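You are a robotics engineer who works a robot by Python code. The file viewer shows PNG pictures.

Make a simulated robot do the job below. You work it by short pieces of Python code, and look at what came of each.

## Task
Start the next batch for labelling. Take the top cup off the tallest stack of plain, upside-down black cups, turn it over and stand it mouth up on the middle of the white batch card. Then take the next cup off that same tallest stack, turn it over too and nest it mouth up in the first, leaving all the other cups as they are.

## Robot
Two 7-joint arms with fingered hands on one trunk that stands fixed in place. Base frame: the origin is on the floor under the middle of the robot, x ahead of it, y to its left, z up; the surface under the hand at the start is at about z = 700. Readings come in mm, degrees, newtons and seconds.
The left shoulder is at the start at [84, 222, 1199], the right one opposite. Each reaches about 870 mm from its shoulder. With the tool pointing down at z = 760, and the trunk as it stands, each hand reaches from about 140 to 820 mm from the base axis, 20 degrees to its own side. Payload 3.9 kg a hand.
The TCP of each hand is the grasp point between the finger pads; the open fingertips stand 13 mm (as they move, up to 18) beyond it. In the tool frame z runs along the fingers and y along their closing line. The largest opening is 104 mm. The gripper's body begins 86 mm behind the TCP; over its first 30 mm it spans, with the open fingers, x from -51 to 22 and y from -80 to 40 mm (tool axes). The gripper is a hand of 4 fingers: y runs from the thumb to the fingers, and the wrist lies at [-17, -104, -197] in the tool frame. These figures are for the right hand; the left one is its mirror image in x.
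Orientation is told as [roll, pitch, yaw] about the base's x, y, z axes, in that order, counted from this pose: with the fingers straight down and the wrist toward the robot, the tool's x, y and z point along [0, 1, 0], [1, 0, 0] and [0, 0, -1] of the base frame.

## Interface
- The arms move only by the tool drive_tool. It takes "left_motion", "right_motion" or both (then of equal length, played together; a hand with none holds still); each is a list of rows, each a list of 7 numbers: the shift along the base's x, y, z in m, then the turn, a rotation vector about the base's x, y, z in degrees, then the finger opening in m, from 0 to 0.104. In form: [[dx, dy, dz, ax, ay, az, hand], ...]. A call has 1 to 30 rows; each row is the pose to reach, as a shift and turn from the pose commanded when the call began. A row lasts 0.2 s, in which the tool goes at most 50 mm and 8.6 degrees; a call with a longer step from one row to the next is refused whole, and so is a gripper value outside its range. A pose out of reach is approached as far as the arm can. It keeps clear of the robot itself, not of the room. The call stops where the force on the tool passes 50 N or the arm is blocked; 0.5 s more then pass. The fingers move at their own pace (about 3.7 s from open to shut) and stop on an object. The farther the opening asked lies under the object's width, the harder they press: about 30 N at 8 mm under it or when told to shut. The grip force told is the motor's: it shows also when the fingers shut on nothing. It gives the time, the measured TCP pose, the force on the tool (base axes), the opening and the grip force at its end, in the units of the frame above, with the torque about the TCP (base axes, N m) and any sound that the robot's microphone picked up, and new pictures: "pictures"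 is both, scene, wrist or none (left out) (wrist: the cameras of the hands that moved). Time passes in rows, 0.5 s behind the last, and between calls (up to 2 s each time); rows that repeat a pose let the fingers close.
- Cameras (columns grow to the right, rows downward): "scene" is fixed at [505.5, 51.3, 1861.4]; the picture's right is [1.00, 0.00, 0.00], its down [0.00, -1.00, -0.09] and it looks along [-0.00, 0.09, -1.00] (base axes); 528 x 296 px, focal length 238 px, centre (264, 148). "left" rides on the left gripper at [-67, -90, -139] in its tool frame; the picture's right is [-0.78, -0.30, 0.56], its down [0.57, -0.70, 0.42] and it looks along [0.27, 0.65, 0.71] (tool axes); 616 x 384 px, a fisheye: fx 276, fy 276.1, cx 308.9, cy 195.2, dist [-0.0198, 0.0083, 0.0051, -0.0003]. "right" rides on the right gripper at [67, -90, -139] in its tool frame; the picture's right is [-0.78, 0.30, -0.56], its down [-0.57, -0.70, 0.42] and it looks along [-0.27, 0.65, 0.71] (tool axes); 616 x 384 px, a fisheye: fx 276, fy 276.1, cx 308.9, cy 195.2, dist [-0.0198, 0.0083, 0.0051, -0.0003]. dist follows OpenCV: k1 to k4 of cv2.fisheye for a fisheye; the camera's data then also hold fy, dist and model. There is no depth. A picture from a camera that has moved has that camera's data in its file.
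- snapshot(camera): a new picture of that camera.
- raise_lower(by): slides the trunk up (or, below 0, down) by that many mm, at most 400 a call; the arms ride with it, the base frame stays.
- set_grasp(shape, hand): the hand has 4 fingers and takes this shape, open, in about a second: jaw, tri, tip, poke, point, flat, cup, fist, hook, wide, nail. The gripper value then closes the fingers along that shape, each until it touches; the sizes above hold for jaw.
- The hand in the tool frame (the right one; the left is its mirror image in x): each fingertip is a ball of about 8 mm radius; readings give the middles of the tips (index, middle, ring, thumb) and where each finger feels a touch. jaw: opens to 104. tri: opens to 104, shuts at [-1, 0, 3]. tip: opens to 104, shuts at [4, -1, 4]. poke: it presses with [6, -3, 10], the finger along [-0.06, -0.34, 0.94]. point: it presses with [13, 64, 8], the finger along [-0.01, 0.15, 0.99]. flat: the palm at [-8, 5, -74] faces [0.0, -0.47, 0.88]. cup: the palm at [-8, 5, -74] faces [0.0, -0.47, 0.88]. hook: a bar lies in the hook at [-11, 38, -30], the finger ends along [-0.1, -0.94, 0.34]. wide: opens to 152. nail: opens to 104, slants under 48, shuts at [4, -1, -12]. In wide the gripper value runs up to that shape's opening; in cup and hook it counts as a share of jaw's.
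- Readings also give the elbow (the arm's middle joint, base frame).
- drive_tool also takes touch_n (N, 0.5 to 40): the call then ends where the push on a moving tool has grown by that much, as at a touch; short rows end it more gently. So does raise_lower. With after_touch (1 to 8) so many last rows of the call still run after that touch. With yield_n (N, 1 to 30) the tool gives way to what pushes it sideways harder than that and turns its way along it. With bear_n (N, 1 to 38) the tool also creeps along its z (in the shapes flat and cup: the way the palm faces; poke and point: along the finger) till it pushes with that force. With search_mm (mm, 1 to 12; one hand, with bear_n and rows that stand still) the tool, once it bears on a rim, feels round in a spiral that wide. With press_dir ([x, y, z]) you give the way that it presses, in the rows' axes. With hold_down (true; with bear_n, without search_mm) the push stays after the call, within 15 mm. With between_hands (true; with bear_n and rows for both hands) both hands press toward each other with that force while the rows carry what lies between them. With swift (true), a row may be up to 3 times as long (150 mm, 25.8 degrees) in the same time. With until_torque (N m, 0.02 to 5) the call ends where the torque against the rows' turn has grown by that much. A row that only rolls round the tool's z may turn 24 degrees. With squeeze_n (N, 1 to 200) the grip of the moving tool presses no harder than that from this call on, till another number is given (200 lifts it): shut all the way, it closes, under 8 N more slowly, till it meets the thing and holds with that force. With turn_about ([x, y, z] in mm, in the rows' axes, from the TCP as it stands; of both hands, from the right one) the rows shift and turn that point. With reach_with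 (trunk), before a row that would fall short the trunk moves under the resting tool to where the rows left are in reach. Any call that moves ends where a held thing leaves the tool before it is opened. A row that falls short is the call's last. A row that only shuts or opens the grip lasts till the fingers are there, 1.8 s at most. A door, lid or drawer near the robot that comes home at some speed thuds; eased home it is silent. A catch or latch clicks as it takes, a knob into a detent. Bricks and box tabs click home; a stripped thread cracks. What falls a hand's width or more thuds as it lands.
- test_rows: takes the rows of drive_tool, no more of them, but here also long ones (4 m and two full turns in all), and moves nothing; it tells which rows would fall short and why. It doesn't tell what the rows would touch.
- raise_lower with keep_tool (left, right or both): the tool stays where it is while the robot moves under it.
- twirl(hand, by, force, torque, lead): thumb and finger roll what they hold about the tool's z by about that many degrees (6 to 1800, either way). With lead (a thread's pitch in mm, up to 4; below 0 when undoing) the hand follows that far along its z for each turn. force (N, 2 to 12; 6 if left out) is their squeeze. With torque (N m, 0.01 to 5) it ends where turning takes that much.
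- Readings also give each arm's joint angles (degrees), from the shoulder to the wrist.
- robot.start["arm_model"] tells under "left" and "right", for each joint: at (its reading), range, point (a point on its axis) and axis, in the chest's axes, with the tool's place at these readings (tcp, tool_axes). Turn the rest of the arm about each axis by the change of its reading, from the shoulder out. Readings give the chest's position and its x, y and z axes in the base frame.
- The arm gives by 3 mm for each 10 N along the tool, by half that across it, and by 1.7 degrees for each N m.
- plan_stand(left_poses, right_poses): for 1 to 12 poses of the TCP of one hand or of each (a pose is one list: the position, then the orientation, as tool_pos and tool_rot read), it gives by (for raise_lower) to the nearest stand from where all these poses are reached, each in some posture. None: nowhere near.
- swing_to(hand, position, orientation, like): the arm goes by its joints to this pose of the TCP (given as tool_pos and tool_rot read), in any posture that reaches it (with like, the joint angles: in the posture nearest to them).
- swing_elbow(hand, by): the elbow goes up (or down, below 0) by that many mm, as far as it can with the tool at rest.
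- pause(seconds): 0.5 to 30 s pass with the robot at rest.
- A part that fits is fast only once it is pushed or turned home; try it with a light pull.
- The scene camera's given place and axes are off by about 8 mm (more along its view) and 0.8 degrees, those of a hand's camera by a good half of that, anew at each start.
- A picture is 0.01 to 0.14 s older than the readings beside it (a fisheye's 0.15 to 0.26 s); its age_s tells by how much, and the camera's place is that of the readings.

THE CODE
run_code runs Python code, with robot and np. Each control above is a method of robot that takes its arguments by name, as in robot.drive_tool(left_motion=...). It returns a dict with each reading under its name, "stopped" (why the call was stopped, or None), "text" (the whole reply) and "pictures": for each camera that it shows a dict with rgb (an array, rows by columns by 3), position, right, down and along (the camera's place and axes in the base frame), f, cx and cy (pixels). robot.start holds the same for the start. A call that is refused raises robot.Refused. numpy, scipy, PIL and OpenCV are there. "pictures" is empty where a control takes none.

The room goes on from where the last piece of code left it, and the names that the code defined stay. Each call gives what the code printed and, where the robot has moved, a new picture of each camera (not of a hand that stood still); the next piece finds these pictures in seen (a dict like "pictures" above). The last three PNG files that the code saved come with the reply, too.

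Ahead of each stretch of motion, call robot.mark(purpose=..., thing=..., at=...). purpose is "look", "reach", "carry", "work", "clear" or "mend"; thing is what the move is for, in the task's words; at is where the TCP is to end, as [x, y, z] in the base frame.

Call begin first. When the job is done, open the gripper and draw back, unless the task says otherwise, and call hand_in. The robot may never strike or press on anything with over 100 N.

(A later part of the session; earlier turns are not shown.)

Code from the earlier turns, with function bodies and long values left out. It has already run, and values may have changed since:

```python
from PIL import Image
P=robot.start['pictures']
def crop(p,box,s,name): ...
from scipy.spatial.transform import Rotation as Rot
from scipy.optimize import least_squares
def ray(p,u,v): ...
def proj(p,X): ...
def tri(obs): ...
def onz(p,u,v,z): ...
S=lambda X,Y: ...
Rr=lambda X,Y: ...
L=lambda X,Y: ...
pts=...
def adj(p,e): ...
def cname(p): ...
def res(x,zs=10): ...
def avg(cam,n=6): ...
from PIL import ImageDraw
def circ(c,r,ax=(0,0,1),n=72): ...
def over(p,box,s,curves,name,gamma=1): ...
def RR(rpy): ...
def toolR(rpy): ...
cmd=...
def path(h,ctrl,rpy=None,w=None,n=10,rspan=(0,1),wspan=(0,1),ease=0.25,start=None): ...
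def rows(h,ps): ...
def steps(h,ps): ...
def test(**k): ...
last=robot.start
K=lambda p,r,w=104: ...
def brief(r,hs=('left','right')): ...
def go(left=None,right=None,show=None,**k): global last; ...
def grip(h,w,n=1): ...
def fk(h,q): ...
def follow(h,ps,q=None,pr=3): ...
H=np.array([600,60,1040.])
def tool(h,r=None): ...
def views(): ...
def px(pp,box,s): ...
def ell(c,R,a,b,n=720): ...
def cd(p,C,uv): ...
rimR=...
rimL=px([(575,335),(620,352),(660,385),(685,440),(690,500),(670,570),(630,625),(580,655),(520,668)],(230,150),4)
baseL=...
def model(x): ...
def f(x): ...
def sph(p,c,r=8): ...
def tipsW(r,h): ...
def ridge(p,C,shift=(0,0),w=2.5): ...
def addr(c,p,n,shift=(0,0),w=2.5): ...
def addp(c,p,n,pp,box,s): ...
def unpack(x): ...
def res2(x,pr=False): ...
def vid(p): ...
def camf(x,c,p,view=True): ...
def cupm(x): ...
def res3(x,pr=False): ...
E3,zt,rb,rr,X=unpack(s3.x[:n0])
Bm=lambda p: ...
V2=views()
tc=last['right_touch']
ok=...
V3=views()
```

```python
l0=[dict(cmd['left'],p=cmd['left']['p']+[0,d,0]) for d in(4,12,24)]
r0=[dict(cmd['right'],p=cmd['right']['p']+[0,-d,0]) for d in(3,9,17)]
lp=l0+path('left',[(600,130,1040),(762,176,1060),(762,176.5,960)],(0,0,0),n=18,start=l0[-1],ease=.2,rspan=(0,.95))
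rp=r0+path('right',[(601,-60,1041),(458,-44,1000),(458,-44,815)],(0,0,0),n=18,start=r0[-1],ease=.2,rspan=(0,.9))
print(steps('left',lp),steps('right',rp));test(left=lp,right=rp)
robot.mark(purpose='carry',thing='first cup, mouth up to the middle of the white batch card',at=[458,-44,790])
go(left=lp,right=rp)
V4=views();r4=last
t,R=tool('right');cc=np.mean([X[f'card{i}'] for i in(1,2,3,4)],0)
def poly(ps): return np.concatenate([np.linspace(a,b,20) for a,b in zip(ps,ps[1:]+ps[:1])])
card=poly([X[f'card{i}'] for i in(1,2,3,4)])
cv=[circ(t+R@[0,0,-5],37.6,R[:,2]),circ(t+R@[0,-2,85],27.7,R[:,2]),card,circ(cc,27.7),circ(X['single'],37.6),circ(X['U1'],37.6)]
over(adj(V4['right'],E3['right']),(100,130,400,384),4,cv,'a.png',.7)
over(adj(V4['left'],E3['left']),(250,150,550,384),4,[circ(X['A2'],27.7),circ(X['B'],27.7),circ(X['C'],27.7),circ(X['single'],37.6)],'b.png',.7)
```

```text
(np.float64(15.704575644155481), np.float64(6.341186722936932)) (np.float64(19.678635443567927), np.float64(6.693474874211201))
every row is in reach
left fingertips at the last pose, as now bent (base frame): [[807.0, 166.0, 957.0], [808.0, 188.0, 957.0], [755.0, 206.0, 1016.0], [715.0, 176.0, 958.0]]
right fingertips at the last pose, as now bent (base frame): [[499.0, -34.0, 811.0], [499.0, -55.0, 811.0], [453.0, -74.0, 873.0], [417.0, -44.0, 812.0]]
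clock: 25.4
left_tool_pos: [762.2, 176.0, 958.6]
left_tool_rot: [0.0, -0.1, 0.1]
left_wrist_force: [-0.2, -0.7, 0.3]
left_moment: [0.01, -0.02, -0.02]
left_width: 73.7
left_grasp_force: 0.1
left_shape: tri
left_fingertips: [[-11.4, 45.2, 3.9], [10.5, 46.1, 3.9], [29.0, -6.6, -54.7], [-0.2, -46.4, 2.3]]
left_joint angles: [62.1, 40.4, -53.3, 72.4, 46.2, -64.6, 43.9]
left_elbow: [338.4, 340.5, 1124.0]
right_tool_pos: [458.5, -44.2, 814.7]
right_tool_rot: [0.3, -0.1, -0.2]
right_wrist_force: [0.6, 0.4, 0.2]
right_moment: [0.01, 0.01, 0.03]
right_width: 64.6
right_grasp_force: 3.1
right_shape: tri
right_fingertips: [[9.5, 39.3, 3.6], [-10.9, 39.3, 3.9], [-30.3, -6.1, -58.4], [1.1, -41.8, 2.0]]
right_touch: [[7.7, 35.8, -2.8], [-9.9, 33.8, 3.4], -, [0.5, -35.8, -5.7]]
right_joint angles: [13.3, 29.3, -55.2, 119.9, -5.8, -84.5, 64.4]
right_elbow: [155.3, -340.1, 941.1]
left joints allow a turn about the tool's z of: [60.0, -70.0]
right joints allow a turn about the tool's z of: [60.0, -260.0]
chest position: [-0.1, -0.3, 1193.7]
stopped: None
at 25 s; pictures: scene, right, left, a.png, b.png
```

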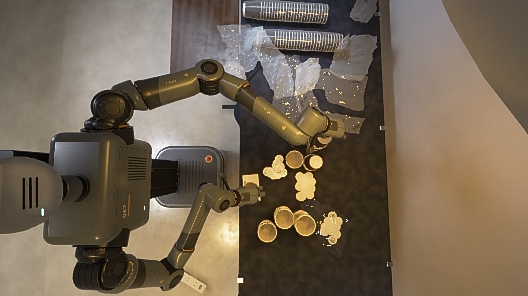

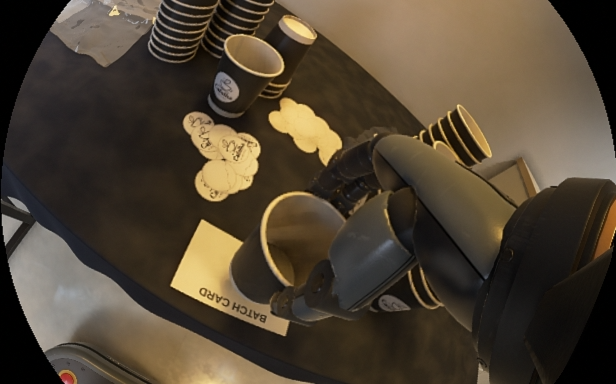

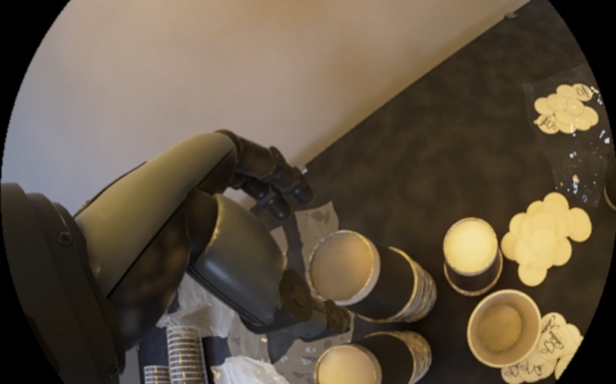

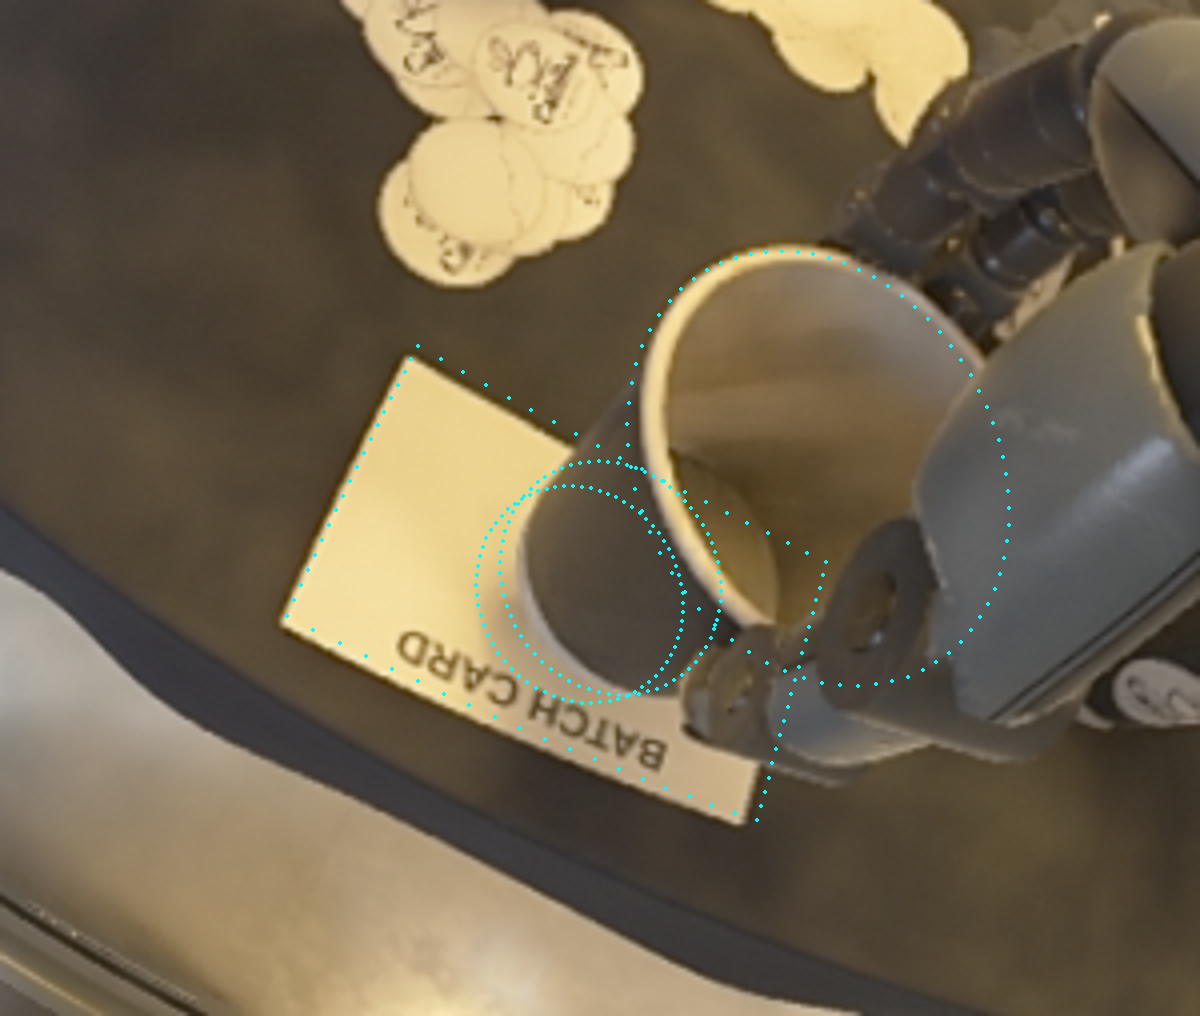

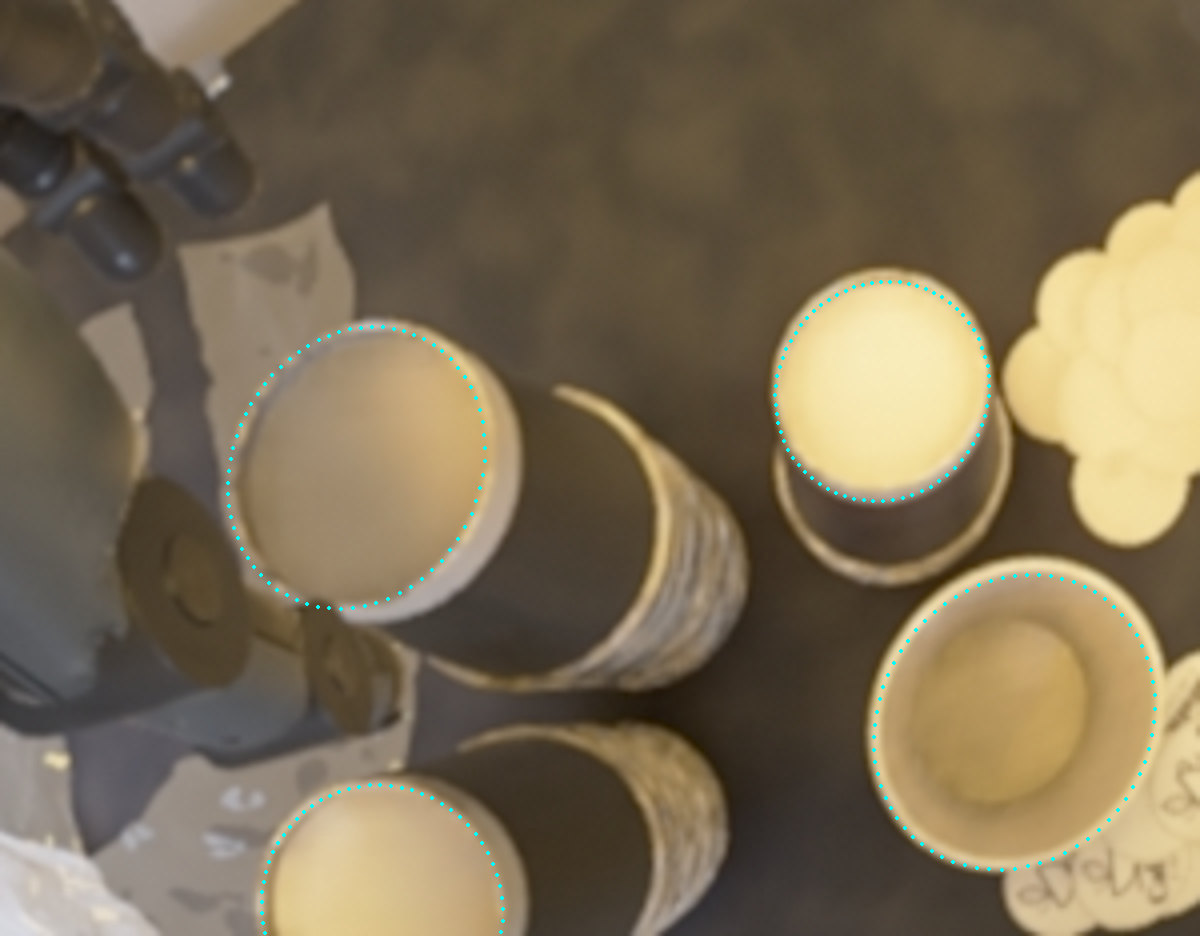

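```python
c4=adj(V4['right'],E3['right'])
cuv=px([(279,623),(408,354),(745,826)],(100,130),4)
for z in(700,704,708):
    W=[onz(c4,*u,z) for u in cuv];print(z,np.linalg.norm(W[0]-W[1]),np.linalg.norm(W[0]-W[2]),(W[1]+W[2])/2)
for n,u in zip(('card1','card2','card4'),cuv):print(tri([(c4,*u),(adj(P['right'],E3['right']),*pts[n][1][1:]),(adj(P['left'],E3['left']),*pts[n][2][1:])]))
bu=px([(516,560),(521,605),(545,650),(590,682),(620,692)],(100,130),4)
ru=px([(654,400),(667,330),(710,276),(780,252),(850,263),(920,303),(975,360),(663,480),(695,560),(750,625)],(100,130),4)
def fitcup(c,bu,ru,t,R):
    def m(x):
        Rc=R@Rot.from_rotvec(np.radians([x[3],x[4],0])).as_matrix();b=t+R@x[:3]
        return ell(b+Rc[:,2]*89.5,Rc,28,28),ell(b,Rc,37.6*(1+x[5]/100),37.6*(1-x[5]/100))
    def f(x):
        B,M=m(x);return np.r_[cd(c,B,bu)/.5,cd(c,M,ru)/.5,(x[2]+5)/2,x[0]/3,x[1]/2]
    s=least_squares(f,[0,0,-5,0,0,3]);B,M=m(s.x);print(s.x,s.cost,'base',B.mean(0),'rim',M.mean(0));return B,M
B,M=fitcup(c4,bu,ru,t,R)
```

```text
700 77.70993522228281 128.15736736287576 [456.55 -44.44 700.  ]
704 76.51684781203505 126.18975612894829 [455.14 -43.43 704.  ]
708 75.32376040178734 124.22214489502079 [453.73 -42.42 708.  ]
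(array([410.59,  14.97, 709.74]), [1.0, 1.6, 1.6])
(array([486.42,  21.9 , 708.58]), [1.5, 0.8, 1.2])
(array([ 422.27, -111.26,  704.9 ]), [1.7, 0.5, 1.7])
[-2.87  1.61 -6.64  1.37  0.41  1.87] 4.778511477672337 base [458.11 -45.96 731.86] rim [460.09 -47.06 821.33]
at 25 s; pictures: none, as the robot has not moved
```

```python
robot.mark(purpose='carry',thing='first cup, stood mouth up on the middle of the batch card',at=[456,-42,786])
ps=[dict(cmd['right'],p=np.array(p,float)) for p in[(457.3,-43.5,811),(456.5,-43,806),(455.8,-42.3,801),(455.5,-42,797),(455.5,-42,794),(455.5,-42,791.5)]+[(455.5,-42,z) for z in np.arange(790,782,-1.5)]]
go(right=ps,touch_n=1.5)
p5=avg('right',3);r5=last;crop(p5,(150,150,400,384),4,'a.png')
```

```text
clock: 28.6
right_tool_pos: [455.6, -41.1, 782.6]
right_tool_rot: [0.3, -0.1, -0.2]
right_wrist_force: [-0.3, -0.6, 1.5]
right_moment: [-0.01, -0.01, -0.03]
right_width: 64.6
right_grasp_force: 2.4
right_shape: tri
right_fingertips: [[9.5, 39.3, 3.6], [-10.9, 39.3, 3.9], [-30.3, -6.1, -58.4], [1.1, -41.8, 2.0]]
right_touch: [[8.4, 34.6, -2.7], [-9.4, 34.1, 3.0], -, [-0.1, -35.9, -5.6]]
right_joint angles: [12.3, 29.4, -57.6, 115.8, -7.9, -80.0, 66.9]
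right_elbow: [152.2, -341.7, 942.7]
right joints allow a turn about the tool's z of: [60.0, -260.0]
chest position: [-0.4, -0.4, 1193.9]
stopped in row 12 (right hand): the force on the tool changed by as much as was asked; the commanded pose now lies on the row's line, as far along as the tool got
stopped: stopped in row 12 (right hand): the force on the tool changed by as much as was asked; the commanded pose now lies on the row's line, as far along as the tool got
at 29 s; pictures: scene, right, a.png
```

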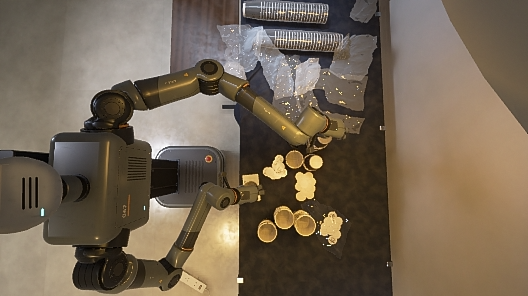

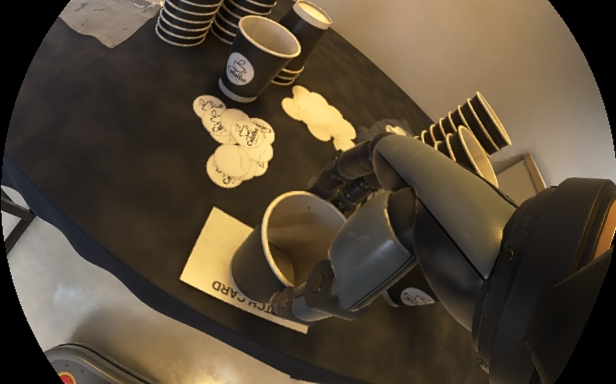

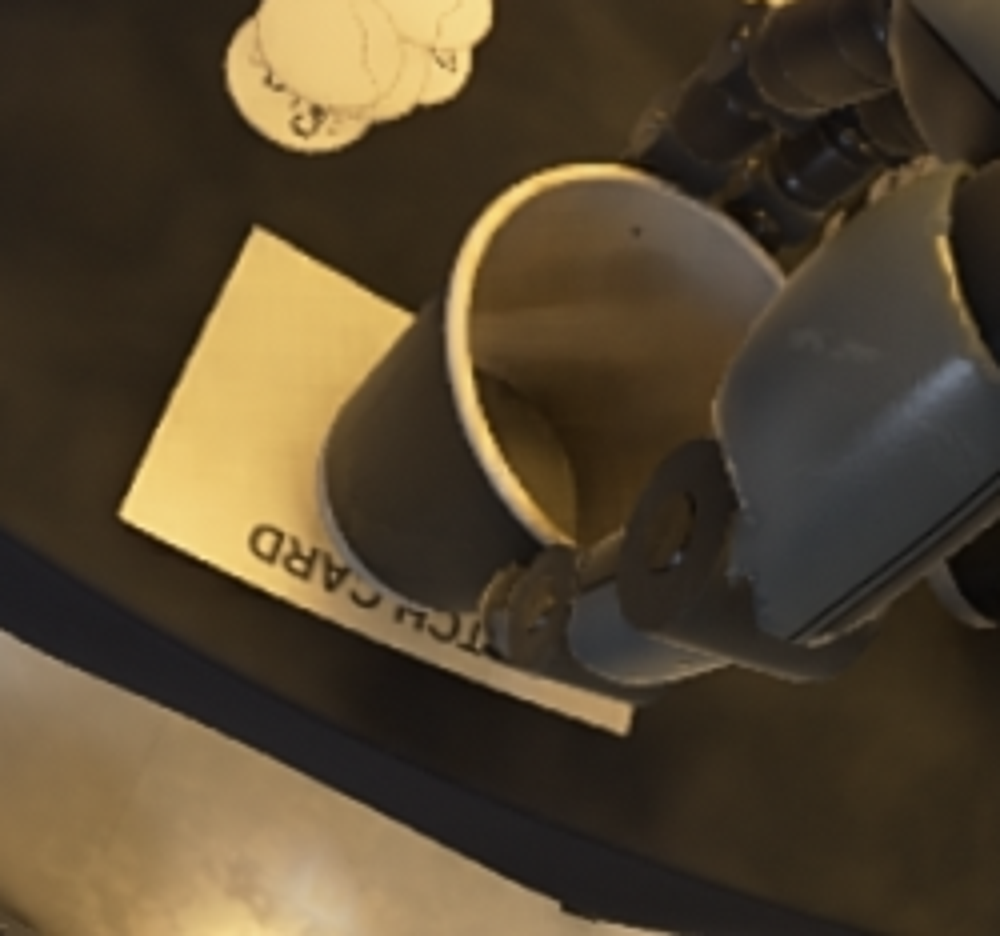

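```python
robot.mark(purpose='clear',thing='first cup, standing on the batch card',at=[456,-42,820])
go(right=grip('right',98,1))
p6=avg('right',3);r6=last;crop(p6,(150,150,400,384),4,'a.png')
```

```text
clock: 30.5
right_tool_pos: [455.8, -41.1, 782.5]
right_tool_rot: [0.3, -0.1, -0.2]
right_wrist_force: [-0.4, -0.9, 0.5]
right_mean force: [-0.08, -0.24, 0.06]
right_moment: [0.05, 0.03, 0.0]
right_width: 94.1
right_grasp_force: 0.0
right_shape: tri
right_fingertips: [[11.1, 56.0, 4.8], [-11.3, 56.1, 4.0], [-30.2, -7.3, -53.5], [-0.5, -57.6, 1.8]]
right_joint angles: [12.3, 29.4, -57.6, 115.8, -7.9, -80.0, 66.9]
right_elbow: [152.2, -341.7, 942.7]
right joints allow a turn about the tool's z of: [60.0, -260.0]
chest position: [-0.3, -0.4, 1193.9]
stopped: None
at 31 s; pictures: scene, right, a.png
```

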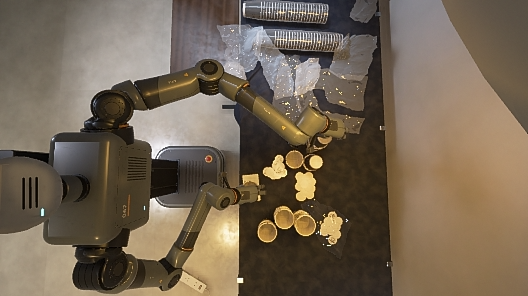

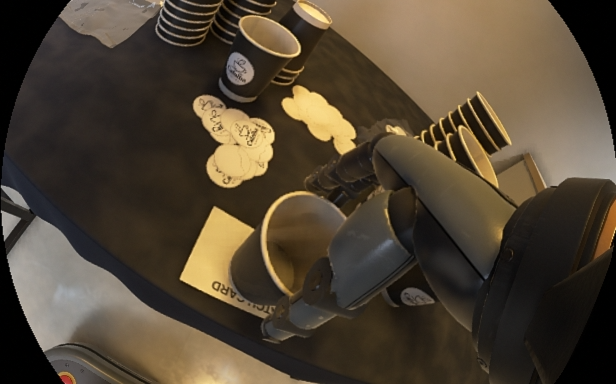

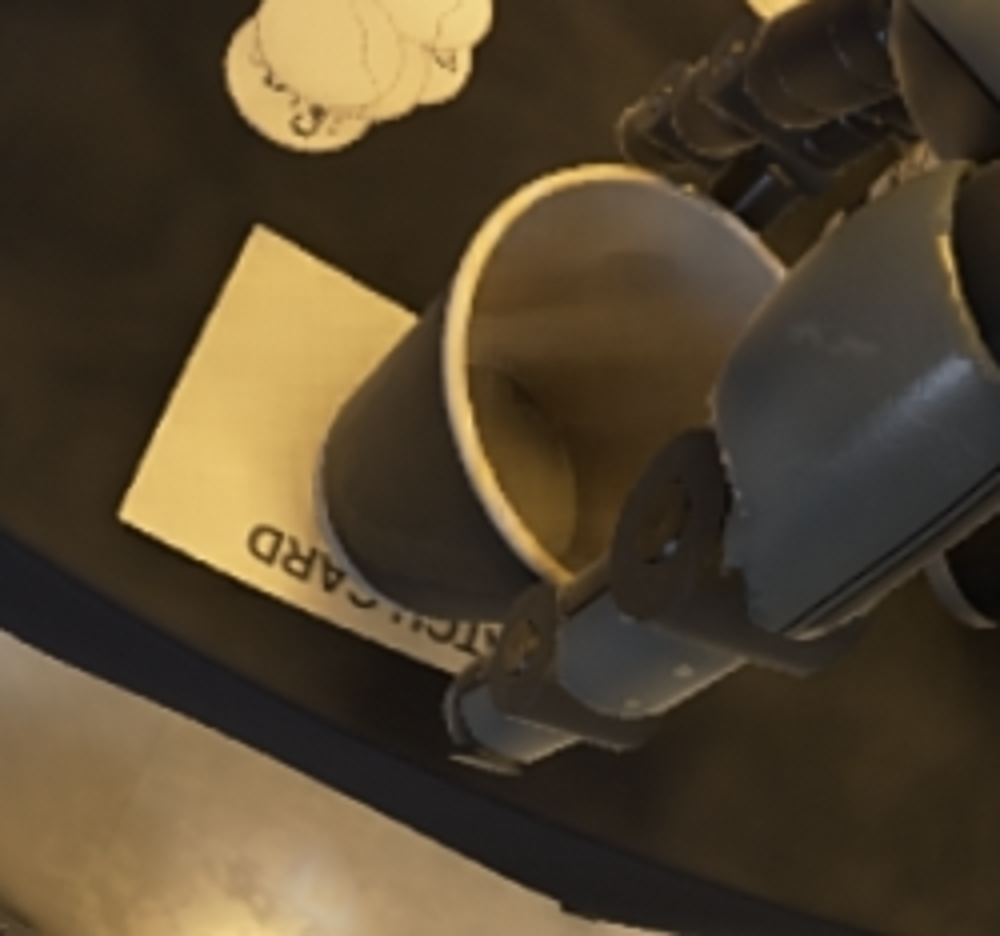

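```python
r0=[dict(cmd['right'],p=cmd['right']['p']+[0,0,d]) for d in(6,18,34)]
rp=r0+path('right',[(456,-43,1000),(600,-55,1041)],(90,0,0),n=17,start=r0[-1],ease=.15,rspan=(.05,1))
lp=[dict(cmd['left'])]*12+path('left',[(762,176.8,904)],w=72,n=8)
print(steps('left',lp),steps('right',rp));test(left=lp,right=rp)
robot.mark(purpose='reach',thing='next cup of the same tallest stack',at=[762,177,904])
go(left=lp,right=rp)
if not last['stopped']:
    go(left=grip('left',40,1),squeeze_n=3.2)
V7=views();r7=last
crop(V7['left'],(200,130,440,370),4,'a.png');crop(V7['scene'],(225,160,285,220),14,'b.png')
```

```text
(np.float64(8.889061639131342), np.float64(0.0)) (np.float64(19.564095648960524), np.float64(6.365882915034961))
every row is in reach
left fingertips at the last pose, as now bent (base frame): [[807.0, 166.0, 900.0], [808.0, 188.0, 900.0], [755.0, 207.0, 958.0], [715.0, 177.0, 901.0]]
right fingertips at the last pose, as now bent (base frame): [[656.0, -52.0, 1055.0], [657.0, -52.0, 1032.0], [594.0, -111.0, 1013.0], [542.0, -54.0, 1042.0]]
clock: 35.0
left_tool_pos: [761.4, 176.7, 903.1]
left_tool_rot: [0.0, -0.1, 0.1]
left_wrist_force: [-1.0, 0.3, 0.1]
left_moment: [0.02, 0.0, 0.0]
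left_width: 70.7
left_grasp_force: 0.0
left_shape: tri
left_fingertips: [[-11.0, 44.4, 4.2], [11.5, 44.0, 4.6], [29.0, -6.6, -54.7], [-0.1, -45.3, 3.5]]
left_joint angles: [58.3, 37.6, -55.0, 68.7, 42.7, -58.9, 44.7]
left_elbow: [331.4, 334.9, 1099.3]
right_tool_pos: [601.4, -56.3, 1042.0]
right_tool_rot: [89.8, -0.3, 0.3]
right_wrist_force: [-0.5, -0.2, 0.3]
right_moment: [-0.02, 0.02, -0.01]
right_width: 94.1
right_grasp_force: 0.0
right_shape: tri
right_fingertips: [[11.1, 56.0, 4.8], [-11.3, 56.1, 4.0], [-30.2, -7.3, -53.5], [-0.5, -57.6, 1.8]]
right_joint angles: [11.8, 18.8, -5.9, 110.7, 79.6, -44.8, 42.3]
right_elbow: [161.1, -310.7, 931.9]
left joints allow a turn about the tool's z of: [50.0, -60.0]
right joints allow a turn about the tool's z of: [170.0, -120.0]
chest position: [0.8, -0.7, 1193.4]
stopped: None

clock: 36.1
left_tool_pos: [761.4, 176.8, 903.4]
left_tool_rot: [0.0, -0.1, 0.1]
left_wrist_force: [0.2, -0.5, 1.8]
left_mean force: [0.23, -0.11, 0.36]
left_moment: [0.04, -0.01, 0.01]
left_width: 54.6
left_grasp_force: 3.2
left_shape: tri
left_fingertips: [[-10.7, 35.2, 3.1], [11.1, 35.8, 4.2], [30.1, -7.3, -58.3], [-0.2, -35.0, 2.6]]
left_touch: [[-8.5, 30.5, 5.2], [9.1, 28.9, 5.5], -, [-0.3, -29.9, 3.3]]
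left_joint angles: [58.3, 37.7, -55.0, 68.8, 42.7, -59.0, 44.7]
left_elbow: [331.4, 334.9, 1099.3]
left joints allow a turn about the tool's z of: [50.0, -60.0]
chest position: [0.8, -0.6, 1193.4]
stopped: None
at 36 s; pictures: scene, right, left, a.png, b.png
```

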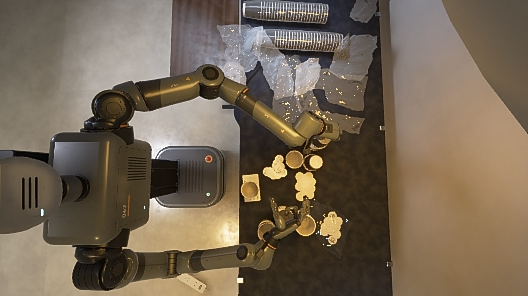

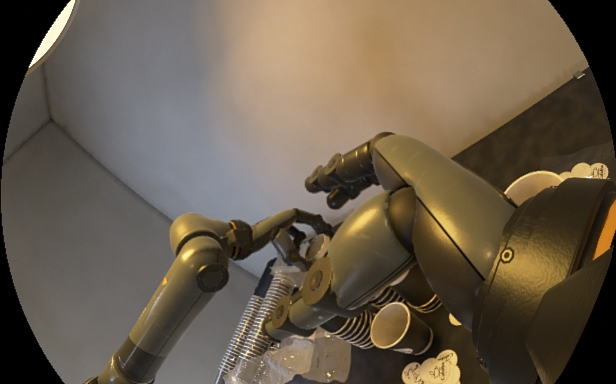

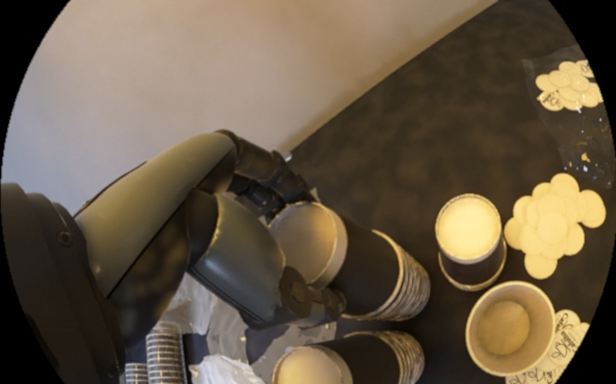

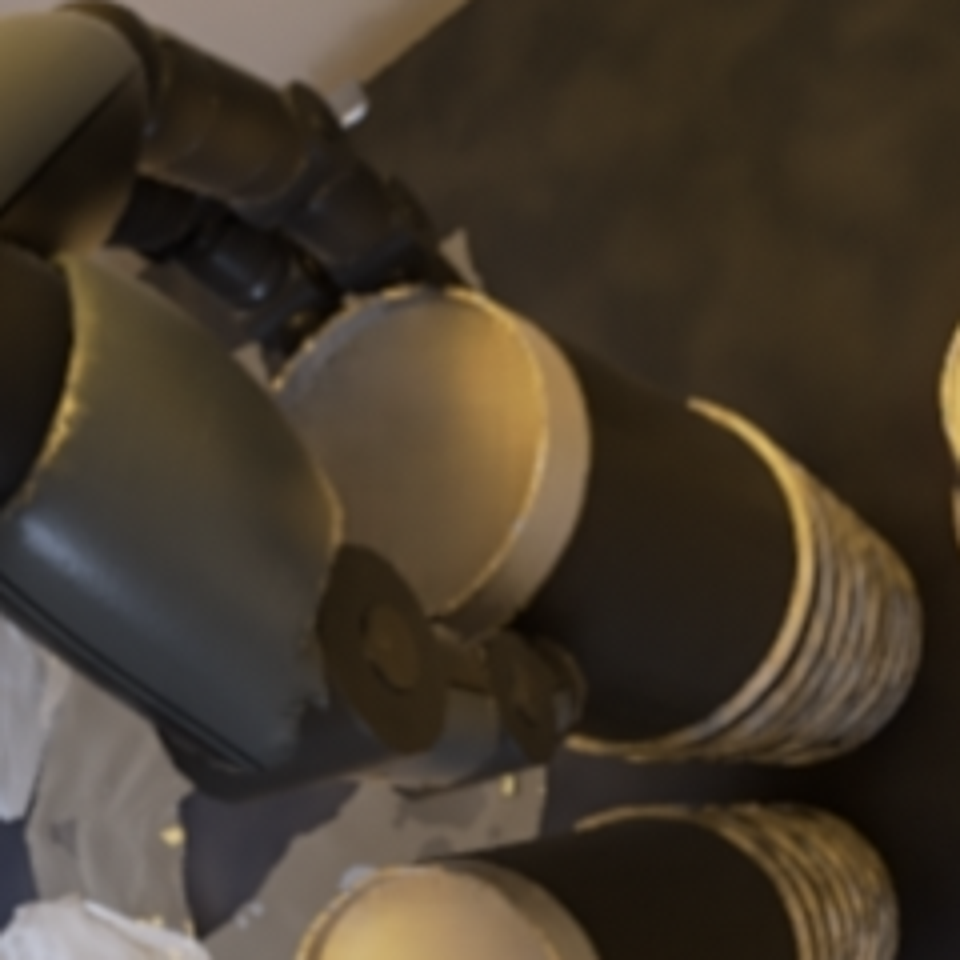

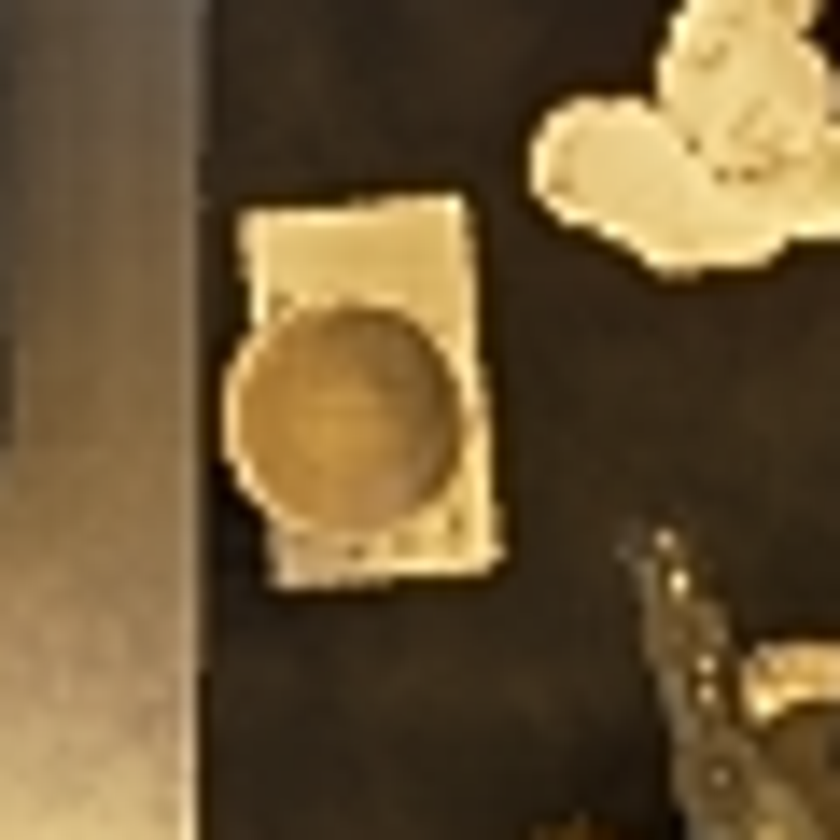

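```python
sc=adj(V7['scene'],E3['scene'])
print('card',np.mean([onz(sc,*u,701) for u in px([(238,210),(466,194),(503,573),(273,590)],(225,160),14)],0),'cup',onz(sc,*px([(349,419)],(225,160),14)[0],790))
robot.mark(purpose='carry',thing='second cup, lifted off the tallest stack',at=[762,177,1005])
go(left=path('left',[(762,176.8,946)],n=6))
p=avg('left',2);crop(p,(200,130,440,370),4,'a.png')
```

```text
card [456.8 -45.3 701. ] cup [454.04 -46.88 790.  ]
clock: 37.7
left_tool_pos: [762.0, 177.8, 945.4]
left_tool_rot: [0.0, -0.1, 0.1]
left_wrist_force: [-0.4, -0.1, 0.0]
left_moment: [0.0, -0.04, -0.01]
left_width: 53.8
left_grasp_force: 3.3
left_shape: tri
left_fingertips: [[-9.8, 34.5, 3.7], [11.1, 35.8, 4.2], [29.6, -5.8, -59.3], [-0.2, -35.0, 2.6]]
left_touch: [[-8.2, 29.2, 4.5], [9.4, 28.0, 4.7], -, [-0.2, -28.7, 2.6]]
left_joint angles: [60.5, 39.4, -52.7, 71.7, 44.7, -63.6, 43.7]
left_elbow: [335.4, 336.3, 1114.4]
left joints allow a turn about the tool's z of: [60.0, -70.0]
chest position: [0.8, -0.6, 1193.4]
stopped: None
at 38 s; pictures: scene, left, a.png
```

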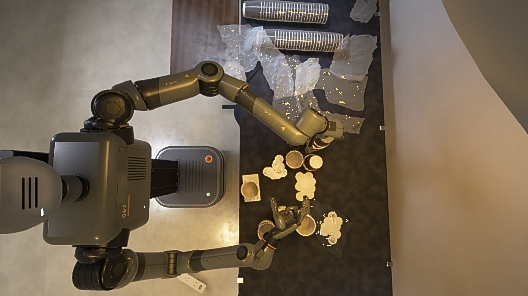

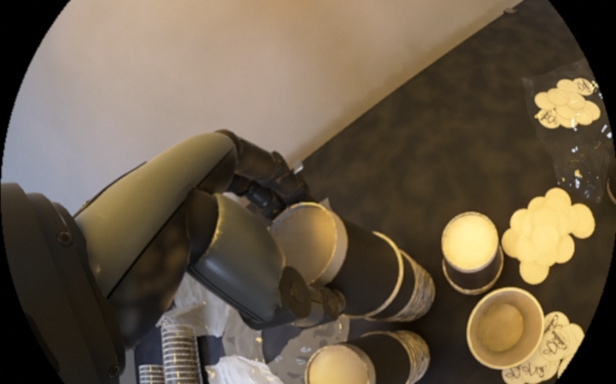

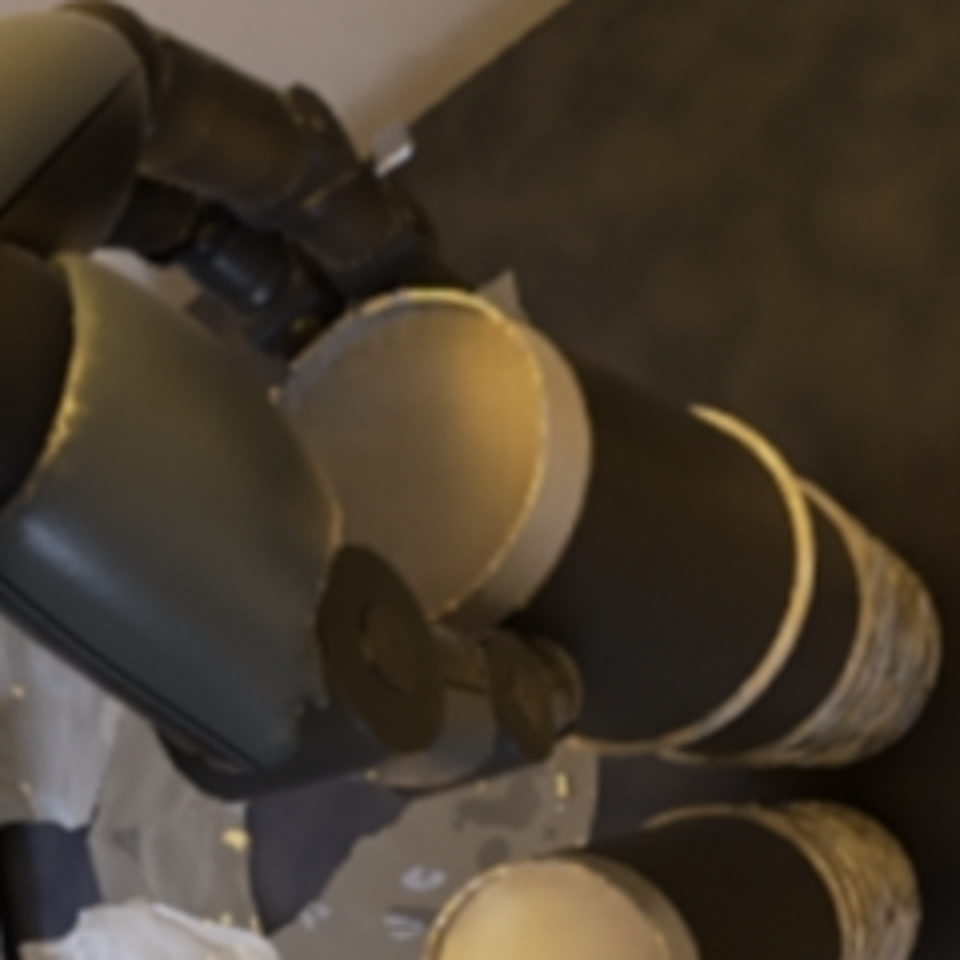

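```python
l1=[dict(cmd['left'],p=np.array([762,176.8,z])) for z in (956,971,988,1005)]
lp=l1+path('left',[(762,176.8,1045),(700,130,1048),H],(-90,0,0),n=17,start=l1[-1],ease=.2,rspan=(0.03,1))
print(steps('left',lp));test(left=lp)
robot.mark(purpose='carry',thing='second cup, turned over by passing it to the right hand',at=[600,60,1040])
go(left=lp)
V8=views();r8=last
t,R=tool('left')
def mark_px(p,box,s,uvs,name):
    a=(255*(np.asarray(p['rgb'])/255.)**.7).astype('uint8')
    im=Image.fromarray(a).crop(box);im=im.resize((im.width*s,im.height*s),Image.BICUBIC);d=ImageDraw.Draw(im)
    for u,v in (uvs+.5-box[:2])*s:d.ellipse([u-3,v-3,u+3,v+3],fill=(0,255,255))
    im.save(name)
mark_px(V8['left'],(230,150,470,360),4,np.r_[rimL,baseL],'a.png');mark_px(V8['right'],(150,150,390,360),4,rimR,'b.png');crop(V8['scene'],(250,130,340,230),9,'c.png')
```

```text
(np.float64(17.0), np.float64(6.575760640522829))
every row is in reach
left fingertips at the last pose, as now bent (base frame): [[634.0, 56.0, 1050.0], [635.0, 56.0, 1029.0], [594.0, 119.0, 1010.0], [564.0, 57.0, 1040.0]]
clock: 42.2
left_tool_pos: [599.4, 60.2, 1040.0]
left_tool_rot: [-90.1, 0.3, 0.1]
left_wrist_force: [-0.6, 0.4, 0.8]
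left_moment: [-0.01, 0.0, -0.02]
left_width: 53.5
left_grasp_force: 3.3
left_shape: tri
left_fingertips: [[-9.8, 34.5, 3.7], [11.1, 35.8, 4.2], [29.6, -5.8, -59.3], [-0.2, -35.0, 2.6]]
left_touch: [[-7.1, 27.9, 4.7], [8.5, 27.5, 6.0], -, [-0.2, -28.8, 3.7]]
left_joint angles: [13.7, 35.2, -15.3, 111.4, 90.2, -30.3, 44.7]
left_elbow: [169.4, 379.3, 966.8]
left joints allow a turn about the tool's z of: [120.0, -170.0]
chest position: [0.6, -0.6, 1193.7]
stopped: None
at 42 s; pictures: scene, left, a.png, b.png, c.png
```

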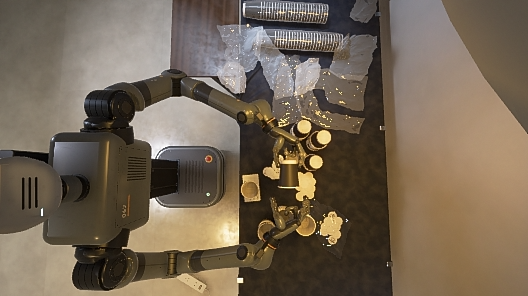

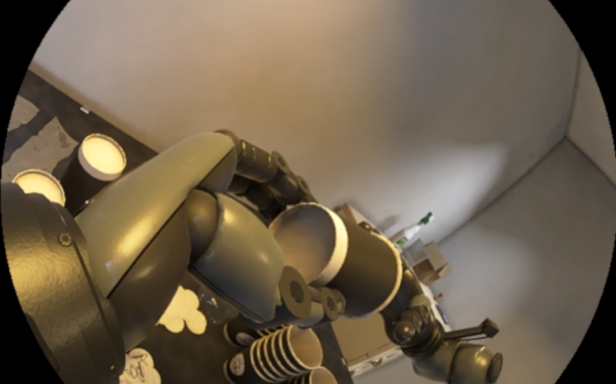

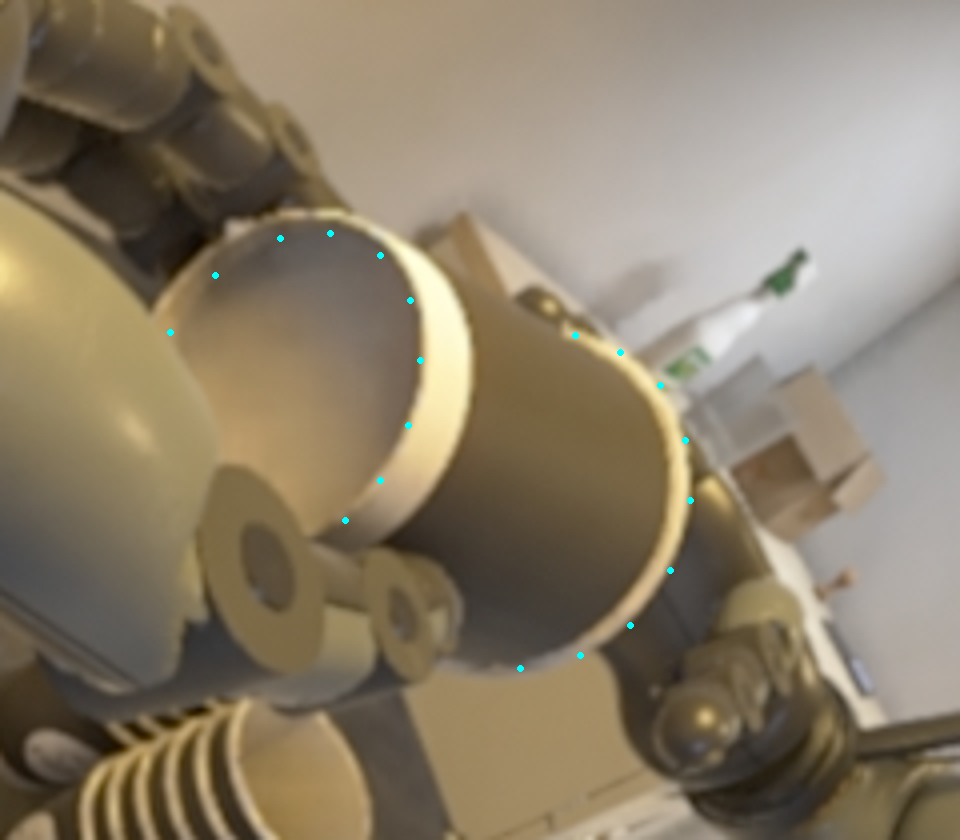

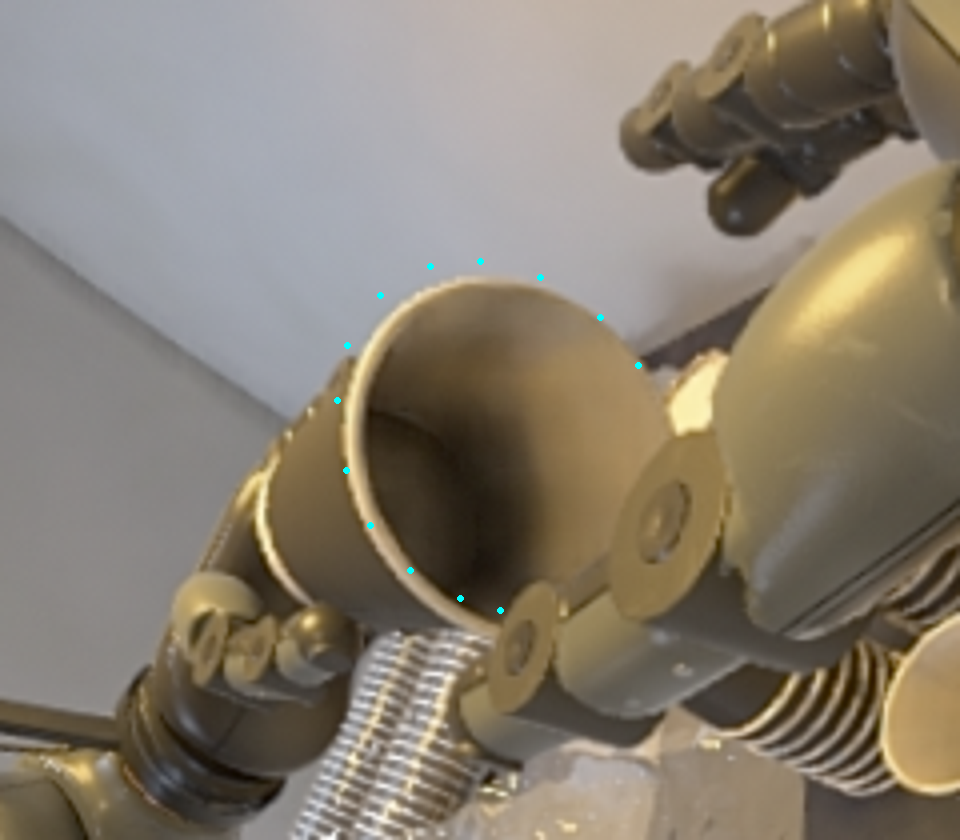

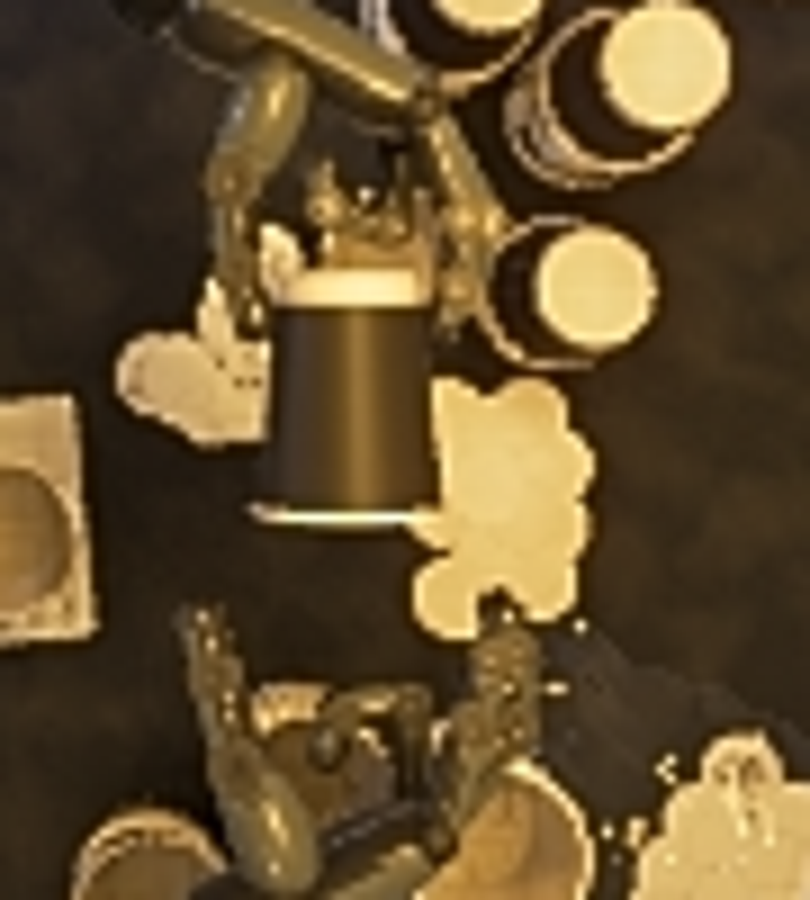

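```python
robot.mark(purpose='reach',thing='second cup, by its rim, to finish turning it over',at=[600,-7,1040])
go(right=path('right',[(599,-7.2,1039)],w=90,n=6))
if not last['stopped']:
    go(right=grip('right',60,1),squeeze_n=2.4)
n=sum(x is not None for x in last.get('right_touch',[]))
if n>=3:
    robot.mark(purpose='clear',thing='second cup, now in the right hand',at=[600,60,1040])
    go(left=grip('left',76,1),show=('left','right'))
V9=views();r9=last
crop(V9['left'],(230,150,470,360),4,'a.png');mark_px(V9['right'],(170,130,430,360),4,np.r_[bu,ru],'b.png');crop(V9['scene'],(250,130,340,230),9,'c.png')
```

```text
clock: 43.9
right_tool_pos: [600.6, -9.3, 1040.6]
right_tool_rot: [89.8, -0.3, 0.3]
right_wrist_force: [-0.4, 0.8, -0.2]
right_moment: [0.01, 0.01, 0.03]
right_width: 94.2
right_grasp_force: 2.7
right_shape: tri
right_fingertips: [[12.0, 53.1, 5.4], [-10.7, 53.1, 4.4], [-30.0, -7.3, -55.9], [0.1, -53.5, 3.1]]
right_joint angles: [13.0, 15.2, -11.8, 110.7, 71.3, -41.1, 46.5]
right_elbow: [168.4, -290.2, 926.3]
right joints allow a turn about the tool's z of: [150.0, -130.0]
chest position: [0.8, -0.6, 1193.7]
stopped: None

clock: 45.6
right_tool_pos: [600.8, -9.7, 1040.5]
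right_tool_rot: [89.8, -0.3, 0.2]
right_wrist_force: [1.0, -0.4, -0.2]
right_mean force: [0.49, -0.16, -0.2]
right_moment: [0.0, -0.01, -0.03]
right_width: 71.2
right_grasp_force: 2.3
right_shape: tri
right_fingertips: [[10.5, 39.4, 3.8], [-10.5, 38.6, 4.2], [-29.7, -6.4, -59.3], [-0.5, -45.8, 3.2]]
right_touch: [-, [-9.2, 33.6, 4.0], -, [0.2, -39.5, -4.8]]
right_joint angles: [13.0, 15.2, -11.8, 110.7, 71.3, -41.1, 46.5]
right_elbow: [168.4, -290.2, 926.3]
right joints allow a turn about the tool's z of: [150.0, -130.0]
chest position: [0.8, -0.6, 1193.7]
stopped: None
at 46 s; pictures: scene, right, a.png, b.png, c.png
```

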